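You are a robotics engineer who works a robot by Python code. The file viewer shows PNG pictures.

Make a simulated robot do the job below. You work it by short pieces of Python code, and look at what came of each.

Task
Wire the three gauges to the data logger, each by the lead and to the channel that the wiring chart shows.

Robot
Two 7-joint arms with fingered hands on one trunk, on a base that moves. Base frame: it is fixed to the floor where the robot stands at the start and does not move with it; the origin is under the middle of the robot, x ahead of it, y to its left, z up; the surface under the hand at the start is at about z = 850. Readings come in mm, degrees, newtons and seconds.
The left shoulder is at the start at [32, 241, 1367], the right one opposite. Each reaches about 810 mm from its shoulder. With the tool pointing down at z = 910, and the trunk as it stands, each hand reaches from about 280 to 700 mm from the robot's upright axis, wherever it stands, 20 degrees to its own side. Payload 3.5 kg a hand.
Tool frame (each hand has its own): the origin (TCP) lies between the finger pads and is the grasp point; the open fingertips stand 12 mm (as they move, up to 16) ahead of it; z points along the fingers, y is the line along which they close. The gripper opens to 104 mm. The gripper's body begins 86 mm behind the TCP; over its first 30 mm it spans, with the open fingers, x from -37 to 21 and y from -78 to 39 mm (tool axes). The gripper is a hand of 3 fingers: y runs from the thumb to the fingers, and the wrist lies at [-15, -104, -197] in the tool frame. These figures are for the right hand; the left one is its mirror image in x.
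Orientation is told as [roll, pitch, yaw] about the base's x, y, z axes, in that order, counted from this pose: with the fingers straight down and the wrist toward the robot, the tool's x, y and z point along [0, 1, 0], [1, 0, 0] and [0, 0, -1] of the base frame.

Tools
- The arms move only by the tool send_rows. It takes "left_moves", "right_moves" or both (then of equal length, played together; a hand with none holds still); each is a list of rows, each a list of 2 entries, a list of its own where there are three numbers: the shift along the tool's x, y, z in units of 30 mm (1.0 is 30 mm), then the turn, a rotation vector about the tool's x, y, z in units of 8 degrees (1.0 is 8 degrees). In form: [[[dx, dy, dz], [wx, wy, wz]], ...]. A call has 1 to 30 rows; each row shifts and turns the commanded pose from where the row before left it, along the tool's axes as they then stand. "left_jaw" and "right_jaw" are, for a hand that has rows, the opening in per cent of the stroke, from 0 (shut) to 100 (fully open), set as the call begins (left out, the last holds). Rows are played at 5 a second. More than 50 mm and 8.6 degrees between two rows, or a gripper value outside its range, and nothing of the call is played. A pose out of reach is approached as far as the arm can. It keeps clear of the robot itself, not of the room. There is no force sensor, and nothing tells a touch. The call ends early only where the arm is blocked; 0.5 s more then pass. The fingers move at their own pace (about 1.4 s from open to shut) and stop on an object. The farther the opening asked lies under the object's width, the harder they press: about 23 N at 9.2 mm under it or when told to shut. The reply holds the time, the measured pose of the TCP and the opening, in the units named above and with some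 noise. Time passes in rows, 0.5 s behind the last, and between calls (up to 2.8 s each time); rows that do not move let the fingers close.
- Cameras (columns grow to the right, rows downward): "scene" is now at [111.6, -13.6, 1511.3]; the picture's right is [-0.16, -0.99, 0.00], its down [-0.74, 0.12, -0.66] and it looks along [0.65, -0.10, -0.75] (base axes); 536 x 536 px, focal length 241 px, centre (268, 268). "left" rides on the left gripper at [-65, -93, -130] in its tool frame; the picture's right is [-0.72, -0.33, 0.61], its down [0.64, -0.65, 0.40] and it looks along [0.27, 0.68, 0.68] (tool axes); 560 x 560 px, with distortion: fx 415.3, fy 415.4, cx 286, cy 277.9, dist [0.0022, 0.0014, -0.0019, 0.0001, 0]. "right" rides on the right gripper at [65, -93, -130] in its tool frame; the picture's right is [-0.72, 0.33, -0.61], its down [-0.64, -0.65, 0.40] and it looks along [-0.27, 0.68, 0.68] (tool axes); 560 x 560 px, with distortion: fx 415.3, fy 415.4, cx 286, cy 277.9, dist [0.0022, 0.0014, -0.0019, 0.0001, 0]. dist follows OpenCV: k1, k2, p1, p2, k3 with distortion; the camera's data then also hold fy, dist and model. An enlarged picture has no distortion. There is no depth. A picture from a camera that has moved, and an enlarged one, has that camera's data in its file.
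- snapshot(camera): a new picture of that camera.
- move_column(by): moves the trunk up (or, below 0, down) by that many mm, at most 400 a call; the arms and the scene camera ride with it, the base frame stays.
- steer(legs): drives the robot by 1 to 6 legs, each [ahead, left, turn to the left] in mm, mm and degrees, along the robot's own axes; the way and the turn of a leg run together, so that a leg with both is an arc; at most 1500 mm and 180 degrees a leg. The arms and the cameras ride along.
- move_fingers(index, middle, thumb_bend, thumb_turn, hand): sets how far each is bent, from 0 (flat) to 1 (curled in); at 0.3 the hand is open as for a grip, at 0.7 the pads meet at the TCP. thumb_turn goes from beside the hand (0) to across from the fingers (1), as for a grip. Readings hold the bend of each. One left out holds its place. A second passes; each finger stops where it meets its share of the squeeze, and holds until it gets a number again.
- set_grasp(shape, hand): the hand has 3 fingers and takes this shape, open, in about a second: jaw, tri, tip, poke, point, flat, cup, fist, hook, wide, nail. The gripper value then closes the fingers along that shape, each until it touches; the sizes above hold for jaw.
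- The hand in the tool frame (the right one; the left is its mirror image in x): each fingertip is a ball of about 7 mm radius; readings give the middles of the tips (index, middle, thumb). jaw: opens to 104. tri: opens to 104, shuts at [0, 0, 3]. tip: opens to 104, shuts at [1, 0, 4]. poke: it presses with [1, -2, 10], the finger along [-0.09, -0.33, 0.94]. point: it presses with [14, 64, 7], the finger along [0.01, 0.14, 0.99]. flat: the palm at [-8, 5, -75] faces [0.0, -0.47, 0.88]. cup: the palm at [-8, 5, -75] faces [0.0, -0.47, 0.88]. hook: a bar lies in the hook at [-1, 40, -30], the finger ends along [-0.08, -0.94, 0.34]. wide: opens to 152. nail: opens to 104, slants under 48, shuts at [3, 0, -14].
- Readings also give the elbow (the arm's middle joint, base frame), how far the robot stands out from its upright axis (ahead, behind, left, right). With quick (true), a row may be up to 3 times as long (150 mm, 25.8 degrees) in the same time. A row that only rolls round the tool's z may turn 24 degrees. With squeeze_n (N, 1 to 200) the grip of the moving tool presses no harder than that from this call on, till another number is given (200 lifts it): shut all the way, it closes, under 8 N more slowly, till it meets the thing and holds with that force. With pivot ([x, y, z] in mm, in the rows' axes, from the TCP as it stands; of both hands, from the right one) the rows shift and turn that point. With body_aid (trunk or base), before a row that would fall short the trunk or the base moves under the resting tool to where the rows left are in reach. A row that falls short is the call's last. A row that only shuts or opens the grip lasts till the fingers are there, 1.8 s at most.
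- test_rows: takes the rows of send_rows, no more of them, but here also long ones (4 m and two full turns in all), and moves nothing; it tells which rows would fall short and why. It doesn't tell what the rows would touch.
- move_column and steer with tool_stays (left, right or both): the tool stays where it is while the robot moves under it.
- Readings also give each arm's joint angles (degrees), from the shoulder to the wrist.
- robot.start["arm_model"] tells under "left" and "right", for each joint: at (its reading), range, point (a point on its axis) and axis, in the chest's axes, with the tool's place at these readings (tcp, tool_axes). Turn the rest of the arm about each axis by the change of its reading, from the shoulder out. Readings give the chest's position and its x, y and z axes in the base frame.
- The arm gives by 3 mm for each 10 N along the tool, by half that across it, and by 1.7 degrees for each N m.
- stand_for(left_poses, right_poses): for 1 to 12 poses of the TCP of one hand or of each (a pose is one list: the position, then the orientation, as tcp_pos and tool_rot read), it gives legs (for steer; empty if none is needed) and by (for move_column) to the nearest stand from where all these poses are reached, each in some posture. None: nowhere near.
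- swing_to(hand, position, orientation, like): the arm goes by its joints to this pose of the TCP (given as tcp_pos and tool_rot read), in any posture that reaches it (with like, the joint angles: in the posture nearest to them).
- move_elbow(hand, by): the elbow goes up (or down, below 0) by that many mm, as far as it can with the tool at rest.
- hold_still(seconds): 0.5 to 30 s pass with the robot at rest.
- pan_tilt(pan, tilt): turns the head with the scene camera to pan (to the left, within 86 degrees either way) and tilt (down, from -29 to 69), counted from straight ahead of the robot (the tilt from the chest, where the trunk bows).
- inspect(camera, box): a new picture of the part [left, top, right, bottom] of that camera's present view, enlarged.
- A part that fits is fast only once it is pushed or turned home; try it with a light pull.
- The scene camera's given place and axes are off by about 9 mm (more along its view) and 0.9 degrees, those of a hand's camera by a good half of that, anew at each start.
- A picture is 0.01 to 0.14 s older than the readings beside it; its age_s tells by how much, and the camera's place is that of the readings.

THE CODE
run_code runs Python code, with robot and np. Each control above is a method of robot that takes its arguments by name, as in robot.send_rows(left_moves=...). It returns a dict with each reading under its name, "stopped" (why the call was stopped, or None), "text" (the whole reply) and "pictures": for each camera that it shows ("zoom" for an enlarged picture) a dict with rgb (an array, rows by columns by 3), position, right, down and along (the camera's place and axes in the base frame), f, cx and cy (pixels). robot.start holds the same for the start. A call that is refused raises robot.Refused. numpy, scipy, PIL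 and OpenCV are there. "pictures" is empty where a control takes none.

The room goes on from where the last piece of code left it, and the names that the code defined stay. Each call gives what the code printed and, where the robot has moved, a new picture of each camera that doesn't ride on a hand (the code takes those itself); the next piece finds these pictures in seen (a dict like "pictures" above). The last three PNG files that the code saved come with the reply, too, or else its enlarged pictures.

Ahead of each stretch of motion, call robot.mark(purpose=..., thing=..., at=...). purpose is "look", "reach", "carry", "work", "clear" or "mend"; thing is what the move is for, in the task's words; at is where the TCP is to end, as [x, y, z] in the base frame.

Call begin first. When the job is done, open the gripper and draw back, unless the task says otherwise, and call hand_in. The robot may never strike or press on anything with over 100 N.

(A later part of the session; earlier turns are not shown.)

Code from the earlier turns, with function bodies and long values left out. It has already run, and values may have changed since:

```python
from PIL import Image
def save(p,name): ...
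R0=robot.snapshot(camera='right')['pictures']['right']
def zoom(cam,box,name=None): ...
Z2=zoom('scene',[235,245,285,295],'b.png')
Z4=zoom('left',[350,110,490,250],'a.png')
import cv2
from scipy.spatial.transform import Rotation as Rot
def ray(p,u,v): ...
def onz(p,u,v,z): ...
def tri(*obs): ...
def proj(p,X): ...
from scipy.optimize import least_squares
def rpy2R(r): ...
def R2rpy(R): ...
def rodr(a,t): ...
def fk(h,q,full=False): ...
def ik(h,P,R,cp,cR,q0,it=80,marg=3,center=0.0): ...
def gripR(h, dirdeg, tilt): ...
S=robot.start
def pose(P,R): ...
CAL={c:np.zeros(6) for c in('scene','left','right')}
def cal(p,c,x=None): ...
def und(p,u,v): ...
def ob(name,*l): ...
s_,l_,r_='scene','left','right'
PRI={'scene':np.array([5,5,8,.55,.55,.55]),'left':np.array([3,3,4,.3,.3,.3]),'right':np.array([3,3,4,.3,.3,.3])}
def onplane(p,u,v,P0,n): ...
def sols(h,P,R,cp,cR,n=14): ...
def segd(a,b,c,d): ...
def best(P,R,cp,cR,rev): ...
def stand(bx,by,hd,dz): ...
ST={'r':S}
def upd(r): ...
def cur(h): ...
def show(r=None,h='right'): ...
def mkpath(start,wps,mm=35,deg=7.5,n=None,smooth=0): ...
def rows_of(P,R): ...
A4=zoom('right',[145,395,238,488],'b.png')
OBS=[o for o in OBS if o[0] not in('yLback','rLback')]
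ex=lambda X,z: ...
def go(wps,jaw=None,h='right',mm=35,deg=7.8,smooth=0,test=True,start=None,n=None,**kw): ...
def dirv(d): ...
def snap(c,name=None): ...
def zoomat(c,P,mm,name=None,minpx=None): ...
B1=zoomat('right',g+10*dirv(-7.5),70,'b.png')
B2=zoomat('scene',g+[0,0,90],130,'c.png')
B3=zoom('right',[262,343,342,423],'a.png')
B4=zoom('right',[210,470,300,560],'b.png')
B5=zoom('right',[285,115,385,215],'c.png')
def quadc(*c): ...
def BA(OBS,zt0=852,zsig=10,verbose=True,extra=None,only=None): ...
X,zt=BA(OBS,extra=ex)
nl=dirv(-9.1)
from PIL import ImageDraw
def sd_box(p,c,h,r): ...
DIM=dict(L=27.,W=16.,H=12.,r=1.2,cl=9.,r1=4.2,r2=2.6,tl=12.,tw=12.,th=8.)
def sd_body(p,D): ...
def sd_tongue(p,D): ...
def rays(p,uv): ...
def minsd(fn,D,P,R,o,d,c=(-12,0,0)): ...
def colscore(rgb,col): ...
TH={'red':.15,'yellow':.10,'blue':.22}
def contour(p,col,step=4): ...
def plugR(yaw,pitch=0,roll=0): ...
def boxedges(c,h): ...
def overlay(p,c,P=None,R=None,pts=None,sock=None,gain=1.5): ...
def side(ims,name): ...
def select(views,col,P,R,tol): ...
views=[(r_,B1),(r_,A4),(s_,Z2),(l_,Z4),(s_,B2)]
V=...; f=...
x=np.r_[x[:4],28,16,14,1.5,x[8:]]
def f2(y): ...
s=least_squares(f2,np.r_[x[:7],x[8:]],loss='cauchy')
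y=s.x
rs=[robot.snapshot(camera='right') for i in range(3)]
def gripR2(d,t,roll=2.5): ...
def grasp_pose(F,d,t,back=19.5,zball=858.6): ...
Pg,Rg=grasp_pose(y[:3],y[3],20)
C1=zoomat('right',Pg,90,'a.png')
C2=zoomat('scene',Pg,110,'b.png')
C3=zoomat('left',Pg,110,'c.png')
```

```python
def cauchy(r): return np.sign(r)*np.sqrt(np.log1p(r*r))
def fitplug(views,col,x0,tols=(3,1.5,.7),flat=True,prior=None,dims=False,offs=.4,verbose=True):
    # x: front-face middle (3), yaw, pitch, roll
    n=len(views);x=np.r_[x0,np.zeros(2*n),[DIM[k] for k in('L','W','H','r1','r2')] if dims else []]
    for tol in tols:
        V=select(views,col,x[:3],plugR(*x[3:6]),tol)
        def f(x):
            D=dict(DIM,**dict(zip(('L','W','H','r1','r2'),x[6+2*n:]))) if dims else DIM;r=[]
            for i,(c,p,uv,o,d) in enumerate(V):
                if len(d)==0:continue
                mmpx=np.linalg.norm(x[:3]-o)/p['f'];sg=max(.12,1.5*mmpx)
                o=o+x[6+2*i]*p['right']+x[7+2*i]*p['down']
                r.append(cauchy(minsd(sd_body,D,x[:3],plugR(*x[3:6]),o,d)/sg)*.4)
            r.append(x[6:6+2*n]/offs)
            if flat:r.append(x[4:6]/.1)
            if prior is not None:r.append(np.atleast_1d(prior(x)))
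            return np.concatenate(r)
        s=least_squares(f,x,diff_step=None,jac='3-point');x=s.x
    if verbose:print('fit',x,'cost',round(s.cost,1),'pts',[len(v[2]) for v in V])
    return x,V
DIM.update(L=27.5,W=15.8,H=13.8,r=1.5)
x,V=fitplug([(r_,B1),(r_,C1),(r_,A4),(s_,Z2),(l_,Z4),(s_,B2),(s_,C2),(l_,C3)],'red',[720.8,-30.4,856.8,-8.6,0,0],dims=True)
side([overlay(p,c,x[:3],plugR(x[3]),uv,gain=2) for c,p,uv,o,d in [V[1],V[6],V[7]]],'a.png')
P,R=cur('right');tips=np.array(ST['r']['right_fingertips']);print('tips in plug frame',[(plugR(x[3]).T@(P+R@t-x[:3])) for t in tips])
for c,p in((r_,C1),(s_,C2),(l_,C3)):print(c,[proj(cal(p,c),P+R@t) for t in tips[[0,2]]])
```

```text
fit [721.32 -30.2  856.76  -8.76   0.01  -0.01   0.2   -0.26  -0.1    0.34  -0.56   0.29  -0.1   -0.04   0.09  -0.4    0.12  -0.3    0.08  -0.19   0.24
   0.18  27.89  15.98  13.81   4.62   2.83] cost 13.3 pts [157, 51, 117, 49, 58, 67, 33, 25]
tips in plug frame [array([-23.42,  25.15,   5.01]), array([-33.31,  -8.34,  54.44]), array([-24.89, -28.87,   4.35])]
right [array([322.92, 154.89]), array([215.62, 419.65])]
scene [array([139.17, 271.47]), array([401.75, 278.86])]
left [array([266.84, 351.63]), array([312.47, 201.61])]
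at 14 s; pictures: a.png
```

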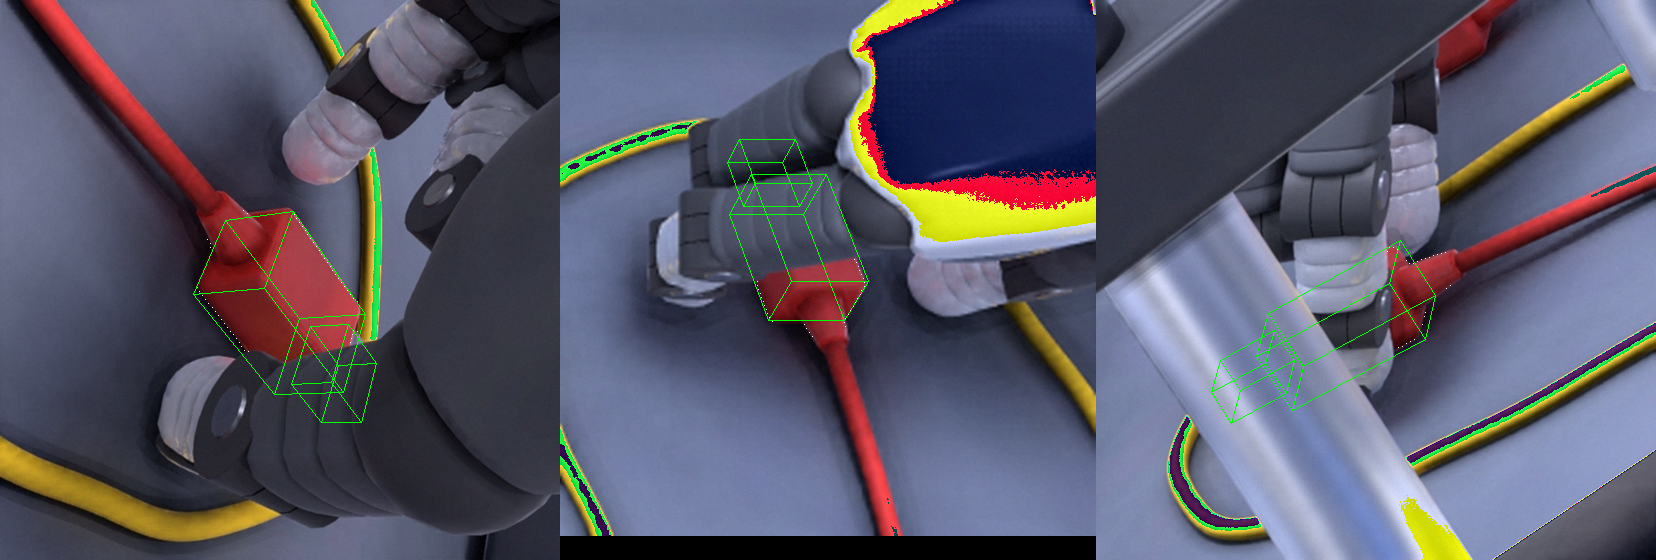

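```python
DIM.update(L=27.9,W=16.,H=13.85,r1=4.6,r2=2.8,tl=11.8)
F0=x[:6].copy()
Pg,Rg=grasp_pose(x[:3],x[3],20,zball=858.3)
go([(Pg,Rg)],start=cur('right'));show()
P,R=cur('right');tips=np.array(ST['r']['right_fingertips']);print('tips in plug frame',[(plugR(x[3]).T@(P+R@t-x[:3])) for t in tips])
```

```text
1 rows; pos err [ 0.59 -0.11  2.62] rot err [-0.49  0.08 -0.34]
time 14.5
stopped None
right_tcp_pos [701.4, -27.3, 864.3]
right_tool_rot [-20.0, -2.0, 80.9]
right_gripper_width 39.1
right_fingertips [[-0.5, 27.0, 4.4], [-8.6, -4.4, -46.7], [-0.2, -28.0, 3.8]]
right_bend [0.54, 0.93, 0.55, 1.0]
right_joint angles [29.4, 44.8, -19.3, 60.1, 91.3, -67.3, -107.7]
right_elbow [366.2, -70.8, 1111.2]
robot x, y, heading [199.6, 375.5, 0.2]
chest position [220.8, 376.4, 1298.5]
tips in plug frame [array([-17.99,  26.94,   4.52]), array([-28.06,  -6.15,  54.18]), array([-18.81, -28.03,   3.06])]
at 15 s; pictures: scene
```

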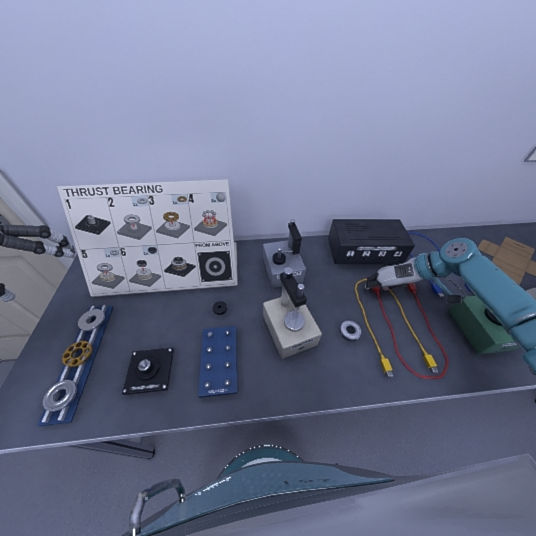

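```python
def rel(dp=(0,0,0),dw=(0,0,0),n=1,jaw=None,h='right',**kw):
    P,R=cur(h);R2=Rot.from_rotvec(np.radians(dw)).as_matrix()@R
    Ps,Rs=mkpath((P,R),[(P+np.array(dp,float),R2)],n=n);a={h+'_moves':rows_of(Ps,Rs)}
    if jaw is not None:a[h+'_jaw']=jaw
    r=upd(robot.send_rows(**a,**kw));p,Rm=cur(h)
    print('moved',p-P,'turned',np.degrees(Rot.from_matrix(Rm@R.T).as_rotvec()),'at',p,r[h+'_tool_rot'],'w',r[h+'_gripper_width'],'stopped',r['stopped'])
    return r
def grip(j,**kw):
    r=upd(robot.send_rows(right_moves=[[[0,0,0],[0,0,0]]],right_jaw=j,**kw));print('w',r['right_gripper_width'],r['right_fingertips'],r['right_bend'],r['right_tcp_pos'],r['stopped']);return r
rel([-1,0,5.2]);print(ST['r']['right_fingertips'])
grip(0)
def look3(P,mm=90,pre='C'):
    return zoomat('right',P,mm),zoomat('scene',P,mm+20),zoomat('left',P,mm+20)
def bright(p,g=1.6): return Image.fromarray(np.clip(p['rgb']*float(g),0,255).astype(np.uint8))
C1,C2,C3=look3(cur('right')[0],70);side([bright(p) for p in(C1,C2,C3)],'a.png')
```

```text
moved [0.1 0.2 0.5] turned [ 0.2  -0.03  0.2 ] at [701.5 -27.1 864.8] [-20.0, -2.2, 81.1] w 39.1 stopped None
[[-0.5, 27.0, 4.4], [-8.6, -4.4, -46.7], [-0.2, -28.0, 3.8]]
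w 7.7 [[0.5, 8.8, 3.9], [-9.3, -3.4, -52.8], [-1.0, -15.0, 2.3]] [0.68, 0.97, 0.64, 1.0] [700.9, -27.7, 865.3] None
at 17 s; pictures: scene, a.png
```

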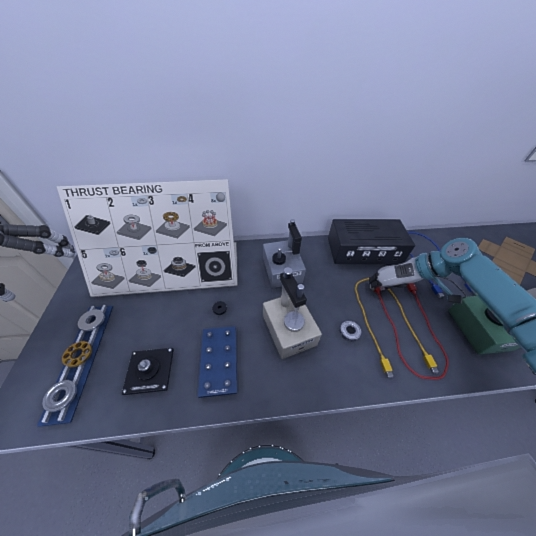

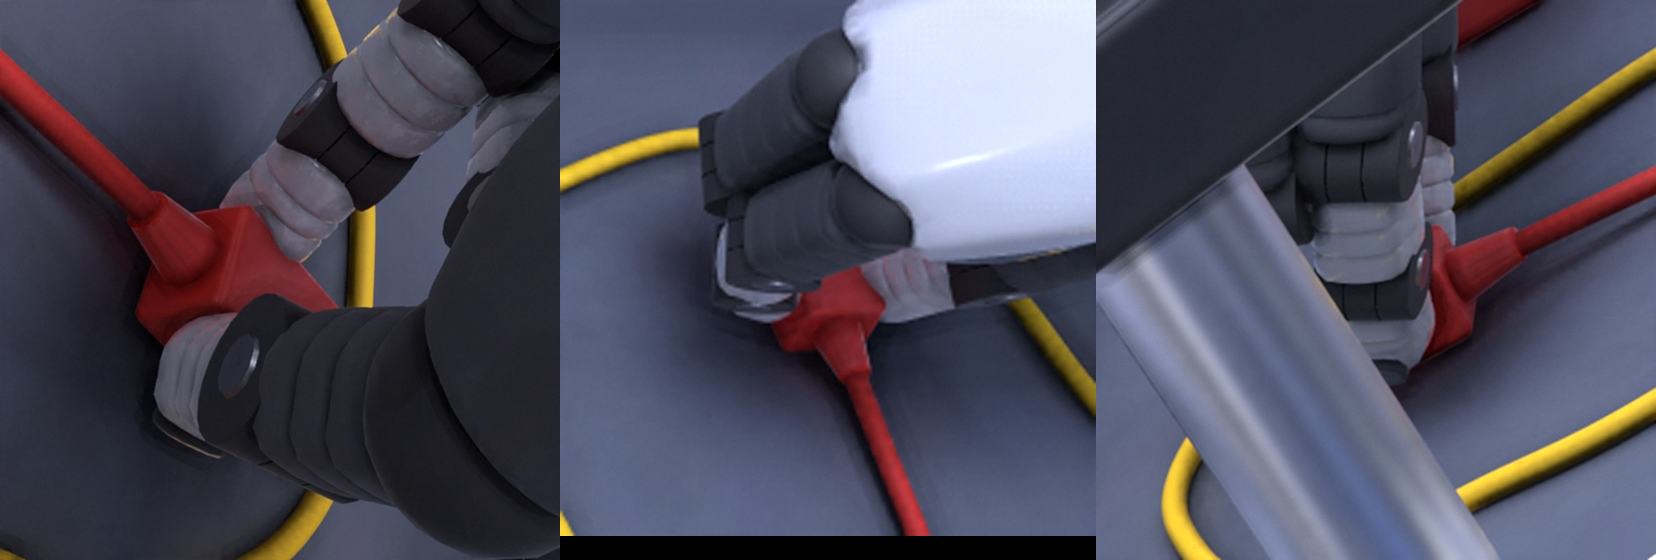

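```python
def overlay(p,c,P=None,R=None,pts=None,sock=None,gain=1.6,tips=None):
    im=bright(p,gain);d=ImageDraw.Draw(im);q=cal(p,c);D=DIM
    if P is not None:
        for a,b in boxedges([-D['L']/2,0,0],[D['L']/2,D['W']/2,D['H']/2])+boxedges([D['tl']/2,0,0],[D['tl']/2,D['tw']/2,D['th']/2]):
            d.line([tuple(proj(q,P+R@a)-.5),tuple(proj(q,P+R@b)-.5)],fill=(0,255,0))
    if sock is not None:
        Rs=plugR(sock[1]);V=[proj(q,sock[0]+Rs@[0,y*7.2,z*5.35])-.5 for y,z in[(-1,-1),(1,-1),(1,1),(-1,1),(-1,-1)]]
        d.line([tuple(v) for v in V],fill=(255,0,255))
    if pts is not None:
        for u,v in pts:d.point((u,v),fill=(255,255,255))
    if tips is not None:
        for t in tips:
            u,v=proj(q,t);r=7*p['f']/((t-q['position'])@q['along']);d.ellipse([u-r,v-r,u+r,v+r],outline=(0,255,255))
    return im
def tipsw():
    P,R=cur('right');return np.array([P+R@t for t in ST['r']['right_fingertips']])
x,V=fitplug([(r_,C1),(s_,C2),(l_,C3)],'red',F0+[0,-2,0,0,0,0],flat=False,tols=(4,2,1,.6))
print('tips in plug frame',(tipsw()-x[:3])@plugR(*x[3:6]))
side([overlay(p,c,x[:3],plugR(*x[3:6]),uv,tips=tipsw()[[0,2]]) for c,p,uv,o,d in V],'a.png')
```

```text
fit [720.95 -29.82 857.38  -4.04  -1.02   0.11   0.27  -0.08   0.32   0.06   0.1    0.34] cost 3.2 pts [66, 34, 46]
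tips in plug frame [[-18.45   9.56   4.77]
 [-28.83  -3.98  61.06]
 [-19.59 -14.29   5.85]]
at 17 s; pictures: a.png
```

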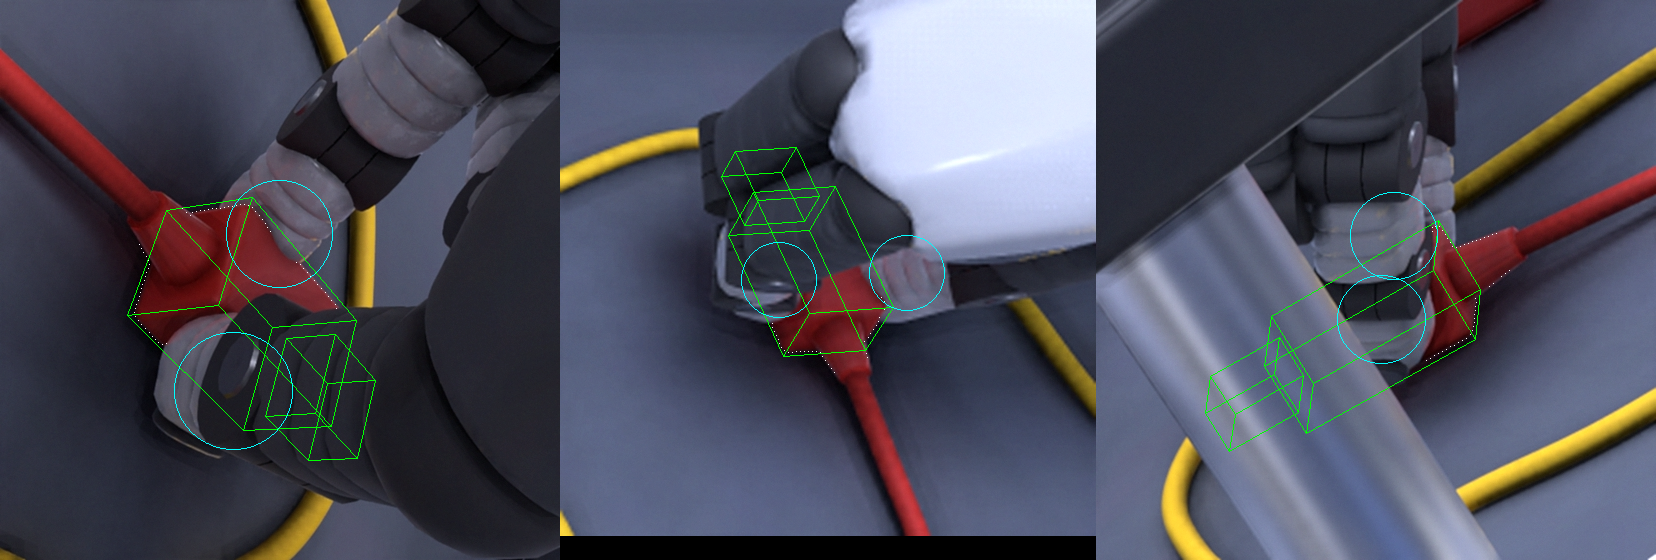

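```python
HOLD={}
def sethold(x):
    P,R=cur('right');HOLD['p']=R.T@(x[:3]-P);HOLD['R']=R.T@plugR(*x[3:6]);print('hold',HOLD['p'],np.degrees(Rot.from_matrix(HOLD['R']).as_rotvec()))
def plugnow():
    P,R=cur('right');e=Rot.from_matrix(R@HOLD['R']).as_euler('xyz',degrees=True);return np.r_[P+R@HOLD['p'],e[2],e[1],e[0]]
def handfor(F,yaw,pitch=0,roll=0):
    R=plugR(yaw,pitch,roll)@HOLD['R'].T;return np.array(F)-R@HOLD['p'],R
sethold(x)
SK={'ch1':(X['s1'].copy(),-8.9),'ch2':(X['s2'].copy(),-8.9),'ch3':(X['s3'].copy(),-8.9)}
def pre(k,gap): return SK[k][0]-(DIM['tl']+gap)*dirv(SK[k][1])
Pt,Rt=handfor(pre('ch1',10),-8.9)
robot.mark(purpose='carry',thing="red lead's plug to channel 1",at=handfor(SK['ch1'][0],-8.9)[0].tolist())
P,R=cur('right')
go([(P+[0,0,16],R,8),(Pt-25*dirv(-8.9)+[0,0,2],Rt,25),(Pt,Rt,15)],start=(P,R),smooth=1);show()
print(plugnow(),pre('ch1',10))
C1,C2,C3=look3(plugnow()[:3]-5*dirv(-9),80);x=plugnow()
side([overlay(p,c,x[:3],plugR(*x[3:6]),sock=SK['ch1']) for c,p in zip((r_,s_,l_),(C1,C2,C3))],'a.png')
```

```text
hold [-16.2    0.67  14.36] [  -7.4  -160.75   -1.94]
7 rows; pos err [-0.96 -0.94 -0.95] rot err [ 0.19 -0.06  0.2 ]
time 19.3
stopped None
right_tcp_pos [767.7, 29.4, 888.9]
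right_tool_rot [-19.0, -2.4, 76.4]
right_gripper_width 8.1
right_fingertips [[0.5, 8.8, 3.9], [-8.9, -1.6, -57.9], [0.8, -14.5, 2.9]]
right_bend [0.68, 1.0, 0.65, 1.0]
right_joint angles [41.4, 36.5, -24.8, 55.8, 82.3, -65.2, -95.4]
right_elbow [416.1, -33.5, 1115.6]
robot x, y, heading [199.6, 375.5, 0.2]
chest position [221.2, 375.0, 1297.9]
[787.38  25.69 880.63  -8.7   -0.03   0.2 ] [788.32  26.54 881.57]
at 19 s; pictures: scene, a.png
```

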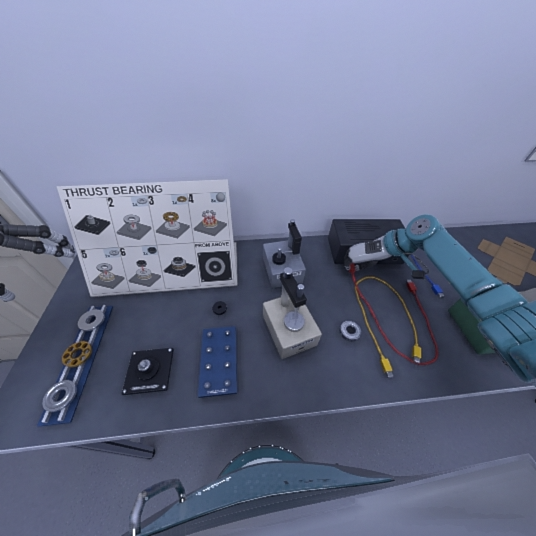

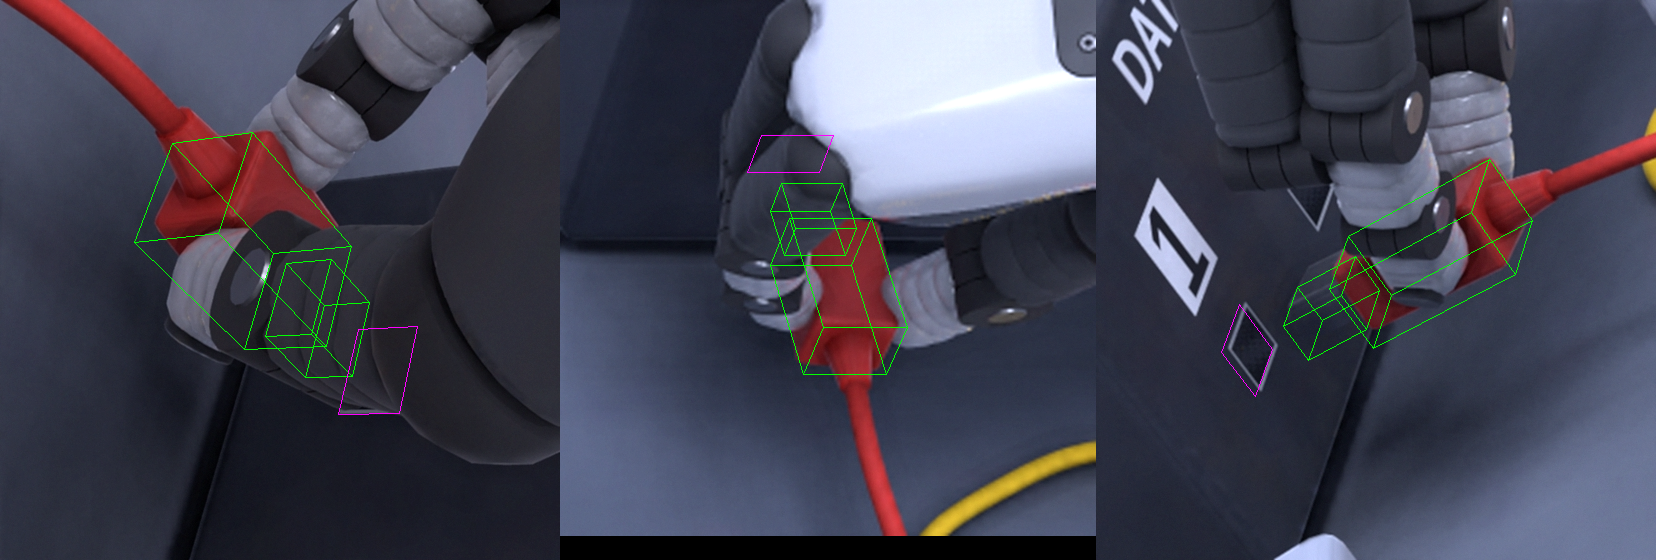

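```python
def measure(col,k=None,x0=None,tols=(4,2,1,.6),cams=(r_,s_,l_),mm=62,prior=None):
    x0=plugnow() if x0 is None else x0
    c=x0[:3]-8*dirv(x0[3]);views=[(cm,zoomat(cm,c,mm if cm==r_ else mm+12)) for cm in cams]
    x,V=fitplug(views,col,x0,flat=False,tols=tols,prior=prior)
    side([overlay(p,c,x[:3],plugR(*x[3:6]),uv,sock=SK.get(k),gain=1.9) for c,p,uv,o,d in V],'a.png')
    side([bright(p,1.9) for c,p in views],'b.png')
    if k:
        Rs=plugR(SK[k][1]);tp=x[:3]+plugR(*x[3:6])@[DIM['tl'],0,0];print('tip in socket frame',Rs.T@(tp-SK[k][0]),'face',Rs.T@(x[:3]-SK[k][0]),'dyaw,pitch,roll',x[3]-SK[k][1],x[4:6])
    return x,V
x,V=measure('red','ch1')
D1=zoomat('left',SK['ch1'][0]-10*dirv(-9),45);D2=zoomat('right',SK['ch2'][0],110)
side([overlay(D1,l_,sock=SK['ch1'],gain=2.5),overlay(D2,r_,sock=SK['ch2'],gain=2.5)],'c.png')
```

```text
fit [786.44  24.25 882.46 -15.44   0.98   1.63  -0.22  -0.25   0.33  -0.01  -0.34   0.28] cost 8.0 pts [84, 40, 100]
tip in socket frame [-11.57  -3.9    0.68] face [-23.29  -2.55   0.88] dyaw,pitch,roll -6.541374260968411 [0.98 1.63]
at 19 s; pictures: a.png, b.png, c.png
```

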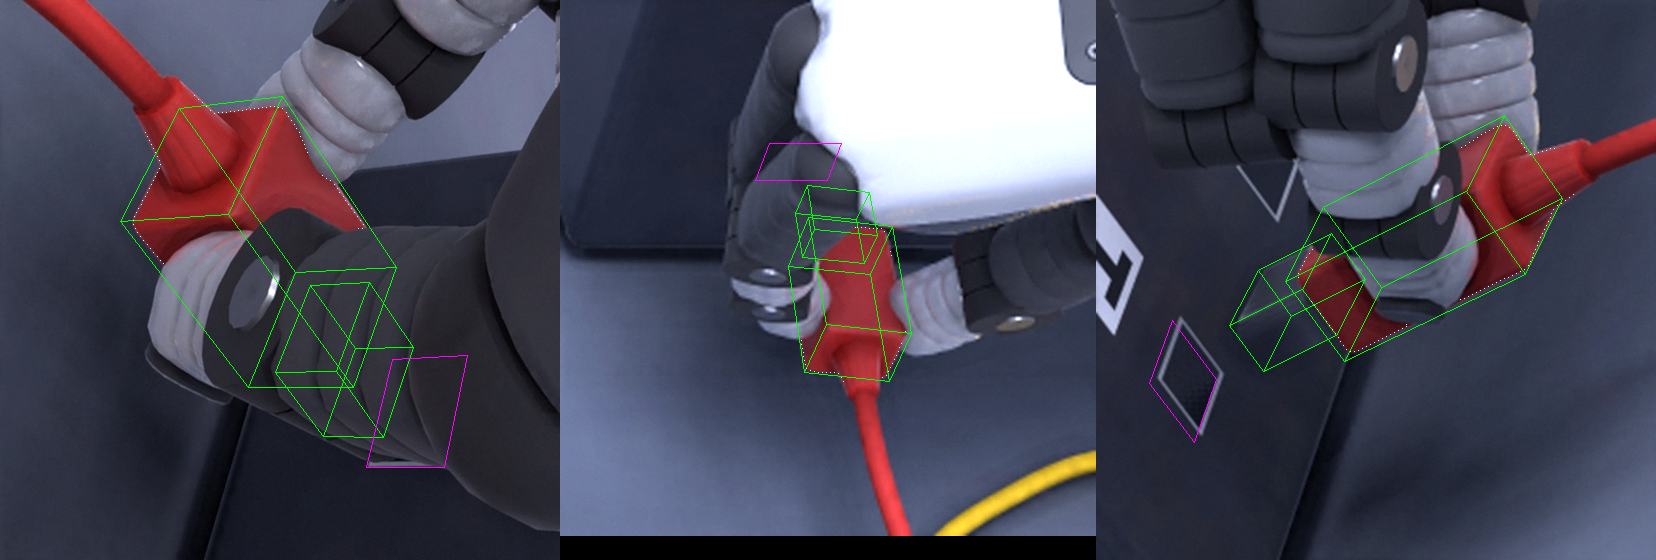

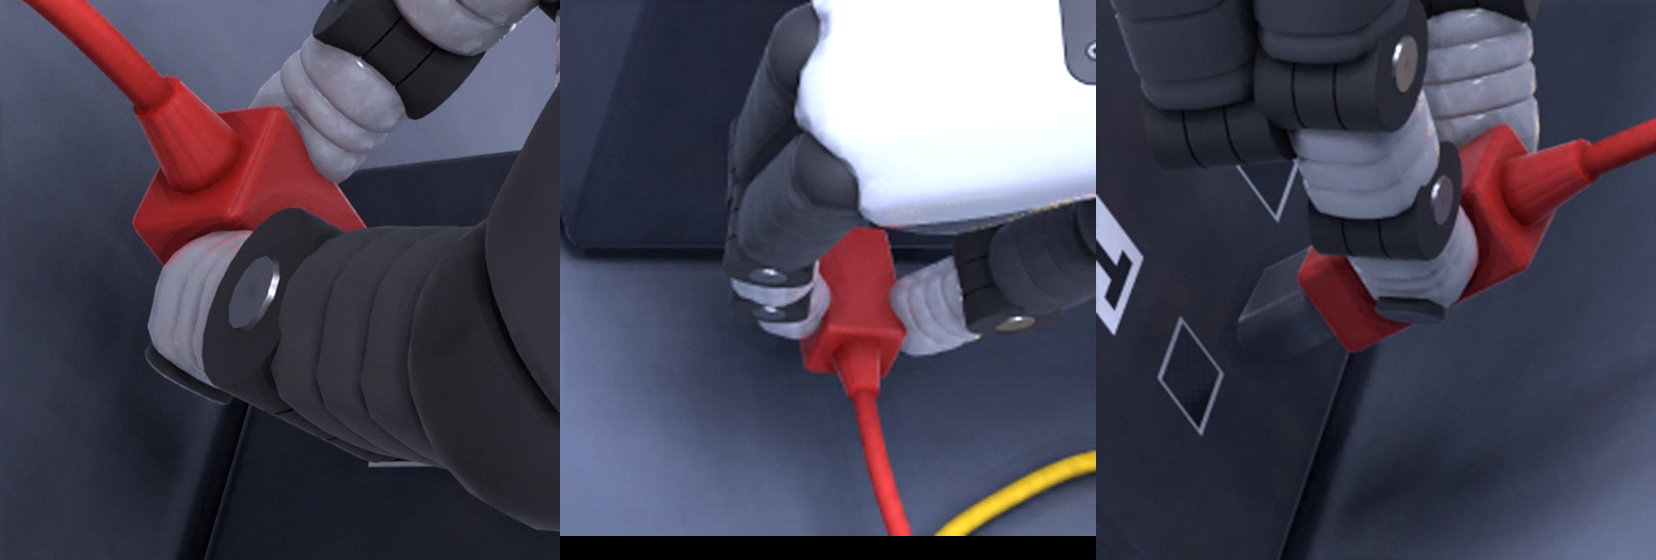

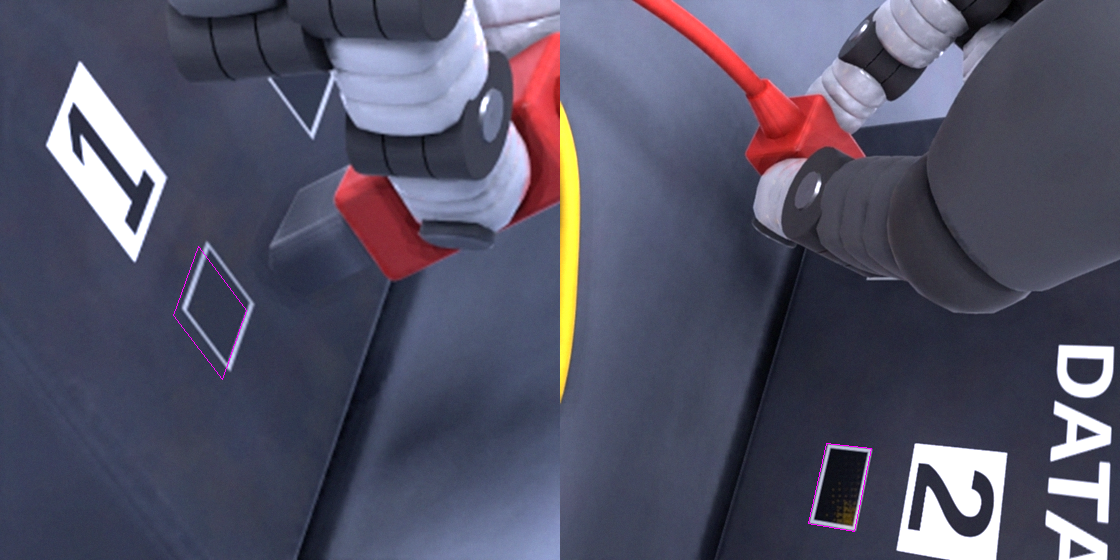

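```python
from scipy.ndimage import map_coordinates
def rimshift(p,c,k,rad=2.5):
    q=cal(p,c);S0,d=SK[k];Rs=plugR(d);t=np.linspace(-1,1,20)
    def ring(a,b): 
        L=[[0,a*u,s*b] for u in t for s in(-1,1)]+[[0,s*a,b*u] for u in t for s in(-1,1)];return np.array([proj(q,S0+Rs@l) for l in L])-.5
    mid,inn,out=ring(6.83,4.9),ring(5.9,4.0),ring(7.9,6.0);g=cv2.GaussianBlur(p['rgb'].astype(np.float32).mean(2),(0,0),.8)
    k_=p['f']/((S0-q['position'])@q['along']);best=(-1e9,0,0)
    smp=lambda A,du,dv:map_coordinates(g,[A[:,1]+dv,A[:,0]+du],order=1,mode='nearest')
    for st,ra in((.2,rad),(.04,.2)):
        b0=best
        for du in np.arange(-ra,ra+1e-6,st)*k_+b0[1]:
            for dv in np.arange(-ra,ra+1e-6,st)*k_+b0[2]:
                m=smp(mid,du,dv);s=(np.clip(m-smp(inn,du,dv),-10,25)+np.clip(m-smp(out,du,dv),-10,12)).mean()
                if s>best[0]:best=(s,du,dv)
    return best[0],np.array(best[1:])/k_
for p,c,k in((D1,l_,'ch1'),(D2,r_,'ch2'),(B3,r_,'ch1'),(B4,r_,'ch3')):print(c,k,rimshift(p,c,k))
sethold(x)
Pt,Rt=handfor(pre('ch1',3),-8.9)
go([(Pt,Rt)],start=cur('right'),n=2);show()
x,V=measure('red','ch1')
```

```text
left ch1 (np.float32(37.0), array([ 0.9, -0.9]))
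right ch2 (np.float32(37.0), array([-0.1, -0.1]))
right ch1 (np.float32(37.0), array([-0.3,  0.1]))
right ch3 (np.float32(37.0), array([-0.3,  0.3]))
hold [-16.29  -0.87  12.39] [   2.45 -160.07   -1.49]
2 rows; pos err [0.36 0.77 1.92] rot err [-0.14 -0.06 -0.18]
time 20.2
stopped None
right_tcp_pos [776.3, 29.4, 889.6]
right_tool_rot [-20.0, -0.6, 82.8]
right_gripper_width 8.1
right_fingertips [[0.5, 8.8, 3.9], [-8.9, -1.6, -57.9], [0.8, -14.5, 2.9]]
right_bend [0.68, 1.0, 0.65, 1.0]
right_joint angles [46.8, 34.0, -26.4, 47.0, 82.6, -69.1, -105.2]
right_elbow [438.7, -20.7, 1127.8]
robot x, y, heading [199.6, 375.5, 0.2]
chest position [221.5, 375.1, 1297.9]
fit [795.64  25.62 881.48  -8.96   0.42  -0.29  -0.31  -0.27   0.24   0.    -0.43   0.23] cost 8.3 pts [84, 42, 101]
tip in socket frame [-2.63  0.21 -0.18] face [-14.43   0.22  -0.09] dyaw,pitch,roll -0.05632306774319318 [ 0.42 -0.29]
at 20 s; pictures: scene, a.png, b.png
```

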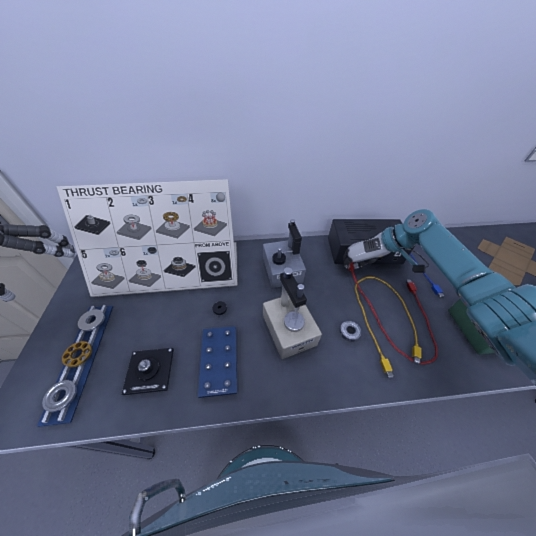

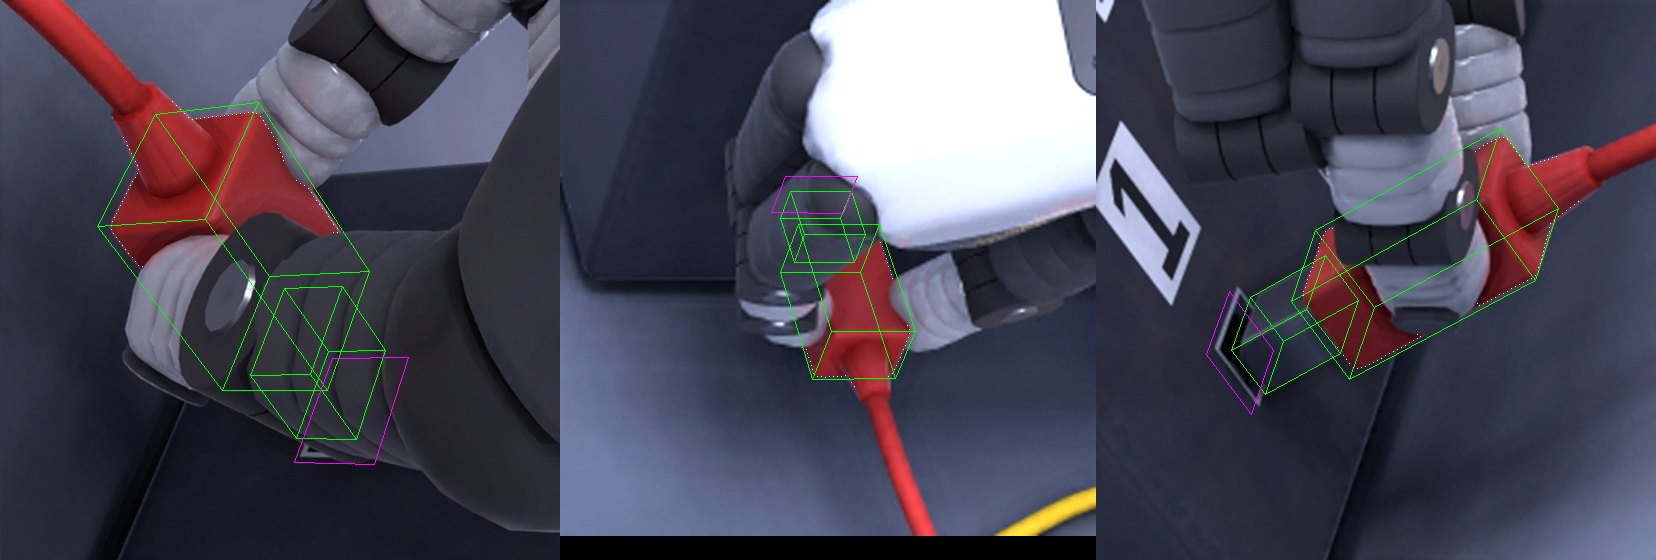

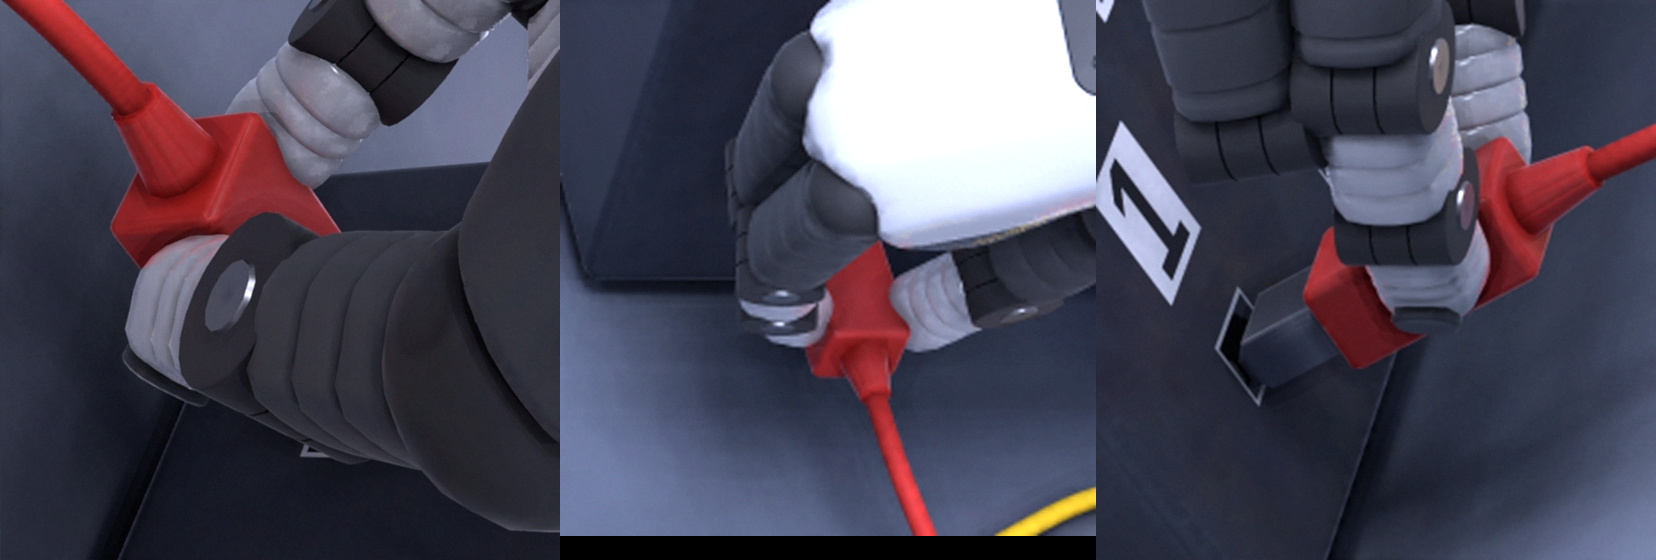

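```python
Rc_t=np.array([R0['right'],R0['down'],R0['along']]).T;Rt0=rpy2R(S['right_tool_rot']);Rc_t=Rt0.T@Rc_t;pc_t=Rt0.T@(R0['position']-np.array(S['right_tcp_pos']));print(pc_t,Rc_t)
def tcp_from(p):
    Rc=np.array([p['right'],p['down'],p['along']]).T;R=Rc@Rc_t.T;U,_,Vt=np.linalg.svd(R);R=U@Vt;return p['position']-R@pc_t,R
for i in range(4):
    r=robot.snapshot(camera='right');P,R=tcp_from(r['pictures']['right']);print(P,R2rpy(R),r['pictures']['right']['position'])
print(r['text'],r.keys())
print(cur('right')[0],ST['r']['right_tool_rot'])
P,R=tcp_from(V[0][1]);print(P,R2rpy(R),R.T@(x[:3]-P))
P,R=tcp_from(D2);print(P,R2rpy(R))
```

```text
[  66.43  -94.1  -131.08] [[-0.72 -0.64 -0.27]
 [ 0.33 -0.65  0.68]
 [-0.62  0.4   0.68]]
[778.2   30.19 887.97] [-19.87  -0.59  82.66] [659.9 -50.5 987.7]
[778.2   30.19 887.97] [-19.87  -0.59  82.66] [659.9 -50.5 987.7]
[778.2   30.19 887.97] [-19.87  -0.59  82.66] [659.9 -50.5 987.7]
[778.2   30.19 887.97] [-19.87  -0.59  82.66] [659.9 -50.5 987.7]
taken dict_keys(['stopped', 'text', 'taken', 'pictures'])
[776.3  29.4 889.6] [-20.0, -0.6, 82.8]
[778.2   30.19 887.97] [-19.87  -0.59  82.66] [-14.61  -2.37  12.16]
[769.12  30.26 889.49] [-18.94  -2.27  76.22]
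at 20 s; pictures: none, as the robot has not moved
```

```python
pc_t=np.array([65,-93,-130.])
_cur=cur
def cur(h='right'):
    if h=='right': return tcp_from(snap('right'))
    return _cur(h)
sethold(x)
robot.mark(purpose='work',thing="red lead's plug into channel 1",at=handfor(SK['ch1'][0],-8.9)[0].tolist())
rel(15.5*dirv(-8.9),n=5)
print(ST['r']['right_fingertips'])
x,V=measure('red','ch1')
print(rimshift(zoomat('right',SK['ch2'][0],50),r_,'ch2'))
```

```text
hold [-16.04  -1.27  13.24] [   2.04 -159.7    -1.61]
moved [12.87 -2.04  1.04] turned [0.07 0.33 0.11] at [789.23  27.26 889.53] [-19.5, -0.5, 82.8] w 8.1 stopped None
[[2.6, 9.8, 4.2], [-8.9, -1.6, -57.9], [3.5, -14.0, 3.1]]
fit [806.59  23.7  880.42 -13.95   0.27  -0.51  -0.57  -0.25   0.01  -0.14  -0.47  -0.05] cost 7.2 pts [58, 50, 73]
tip in socket frame [ 8.45 -1.02 -1.21] face [-3.3   0.02 -1.15] dyaw,pitch,roll -5.04868438782797 [ 0.27 -0.51]
(np.float32(37.0), array([0.7, 0.9]))
at 23 s; pictures: scene, a.png, b.png
```

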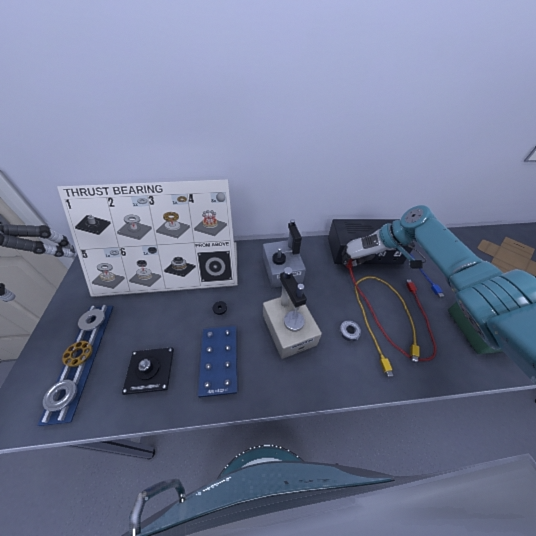

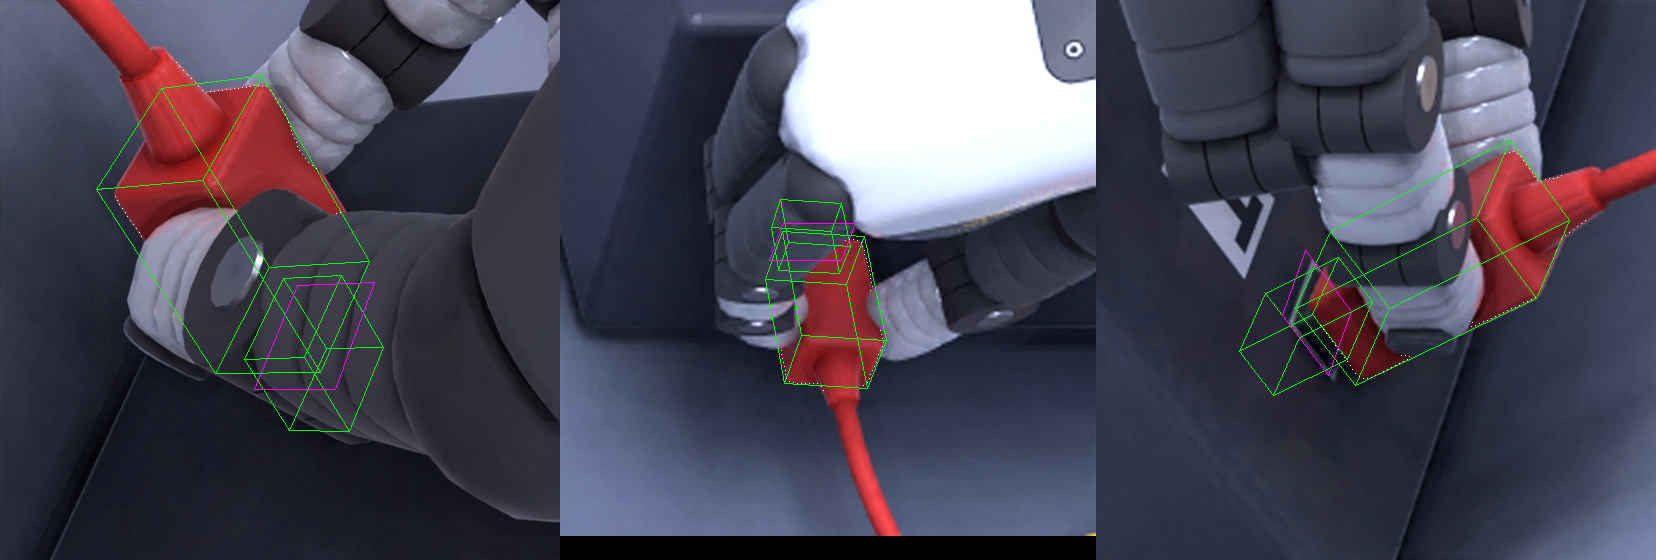

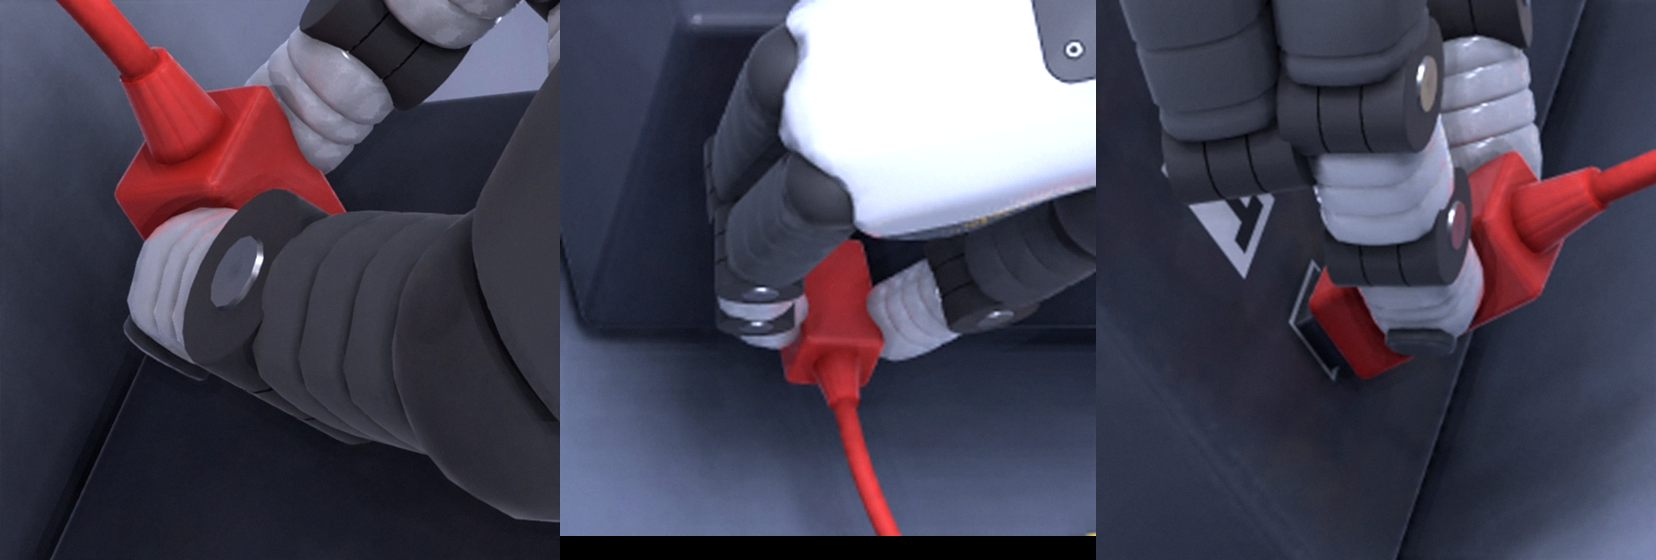

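```python
rel(5*dirv(-8.9)-1.3*dirv(81.1),dw=[0,0,2],n=3)
print(ST['r']['right_fingertips'])
x,V=measure('red','ch1',x0=x[:6]+np.r_[2.5*dirv(-9),3,0,0])
print(rimshift(zoomat('right',SK['ch2'][0],50),r_,'ch2'),rimshift(zoomat('left',SK['ch1'][0],50),l_,'ch1'))
```

```text
moved [ 2.41 -1.84 -1.2 ] turned [0.31 0.27 2.02] at [791.35  25.65 888.04] [-19.4, -0.8, 85.0] w 7.3 stopped None
[[0.9, 10.2, 3.4], [-8.9, -1.6, -57.9], [2.0, -14.2, 3.3]]
fit [810.27  23.31 880.69  -9.41  -0.08   0.7   -0.1    0.13  -0.24   0.19  -0.19  -0.17] cost 7.5 pts [88, 45, 115]
tip in socket frame [12.19  0.1  -0.87] face [ 0.39  0.21 -0.88] dyaw,pitch,roll -0.5083006039165756 [-0.08  0.7 ]
(np.float32(37.0), array([-0.5, -0.7])) (np.float32(6.9657326), array([0.86, 0.06]))
at 24 s; pictures: scene, a.png, b.png
```

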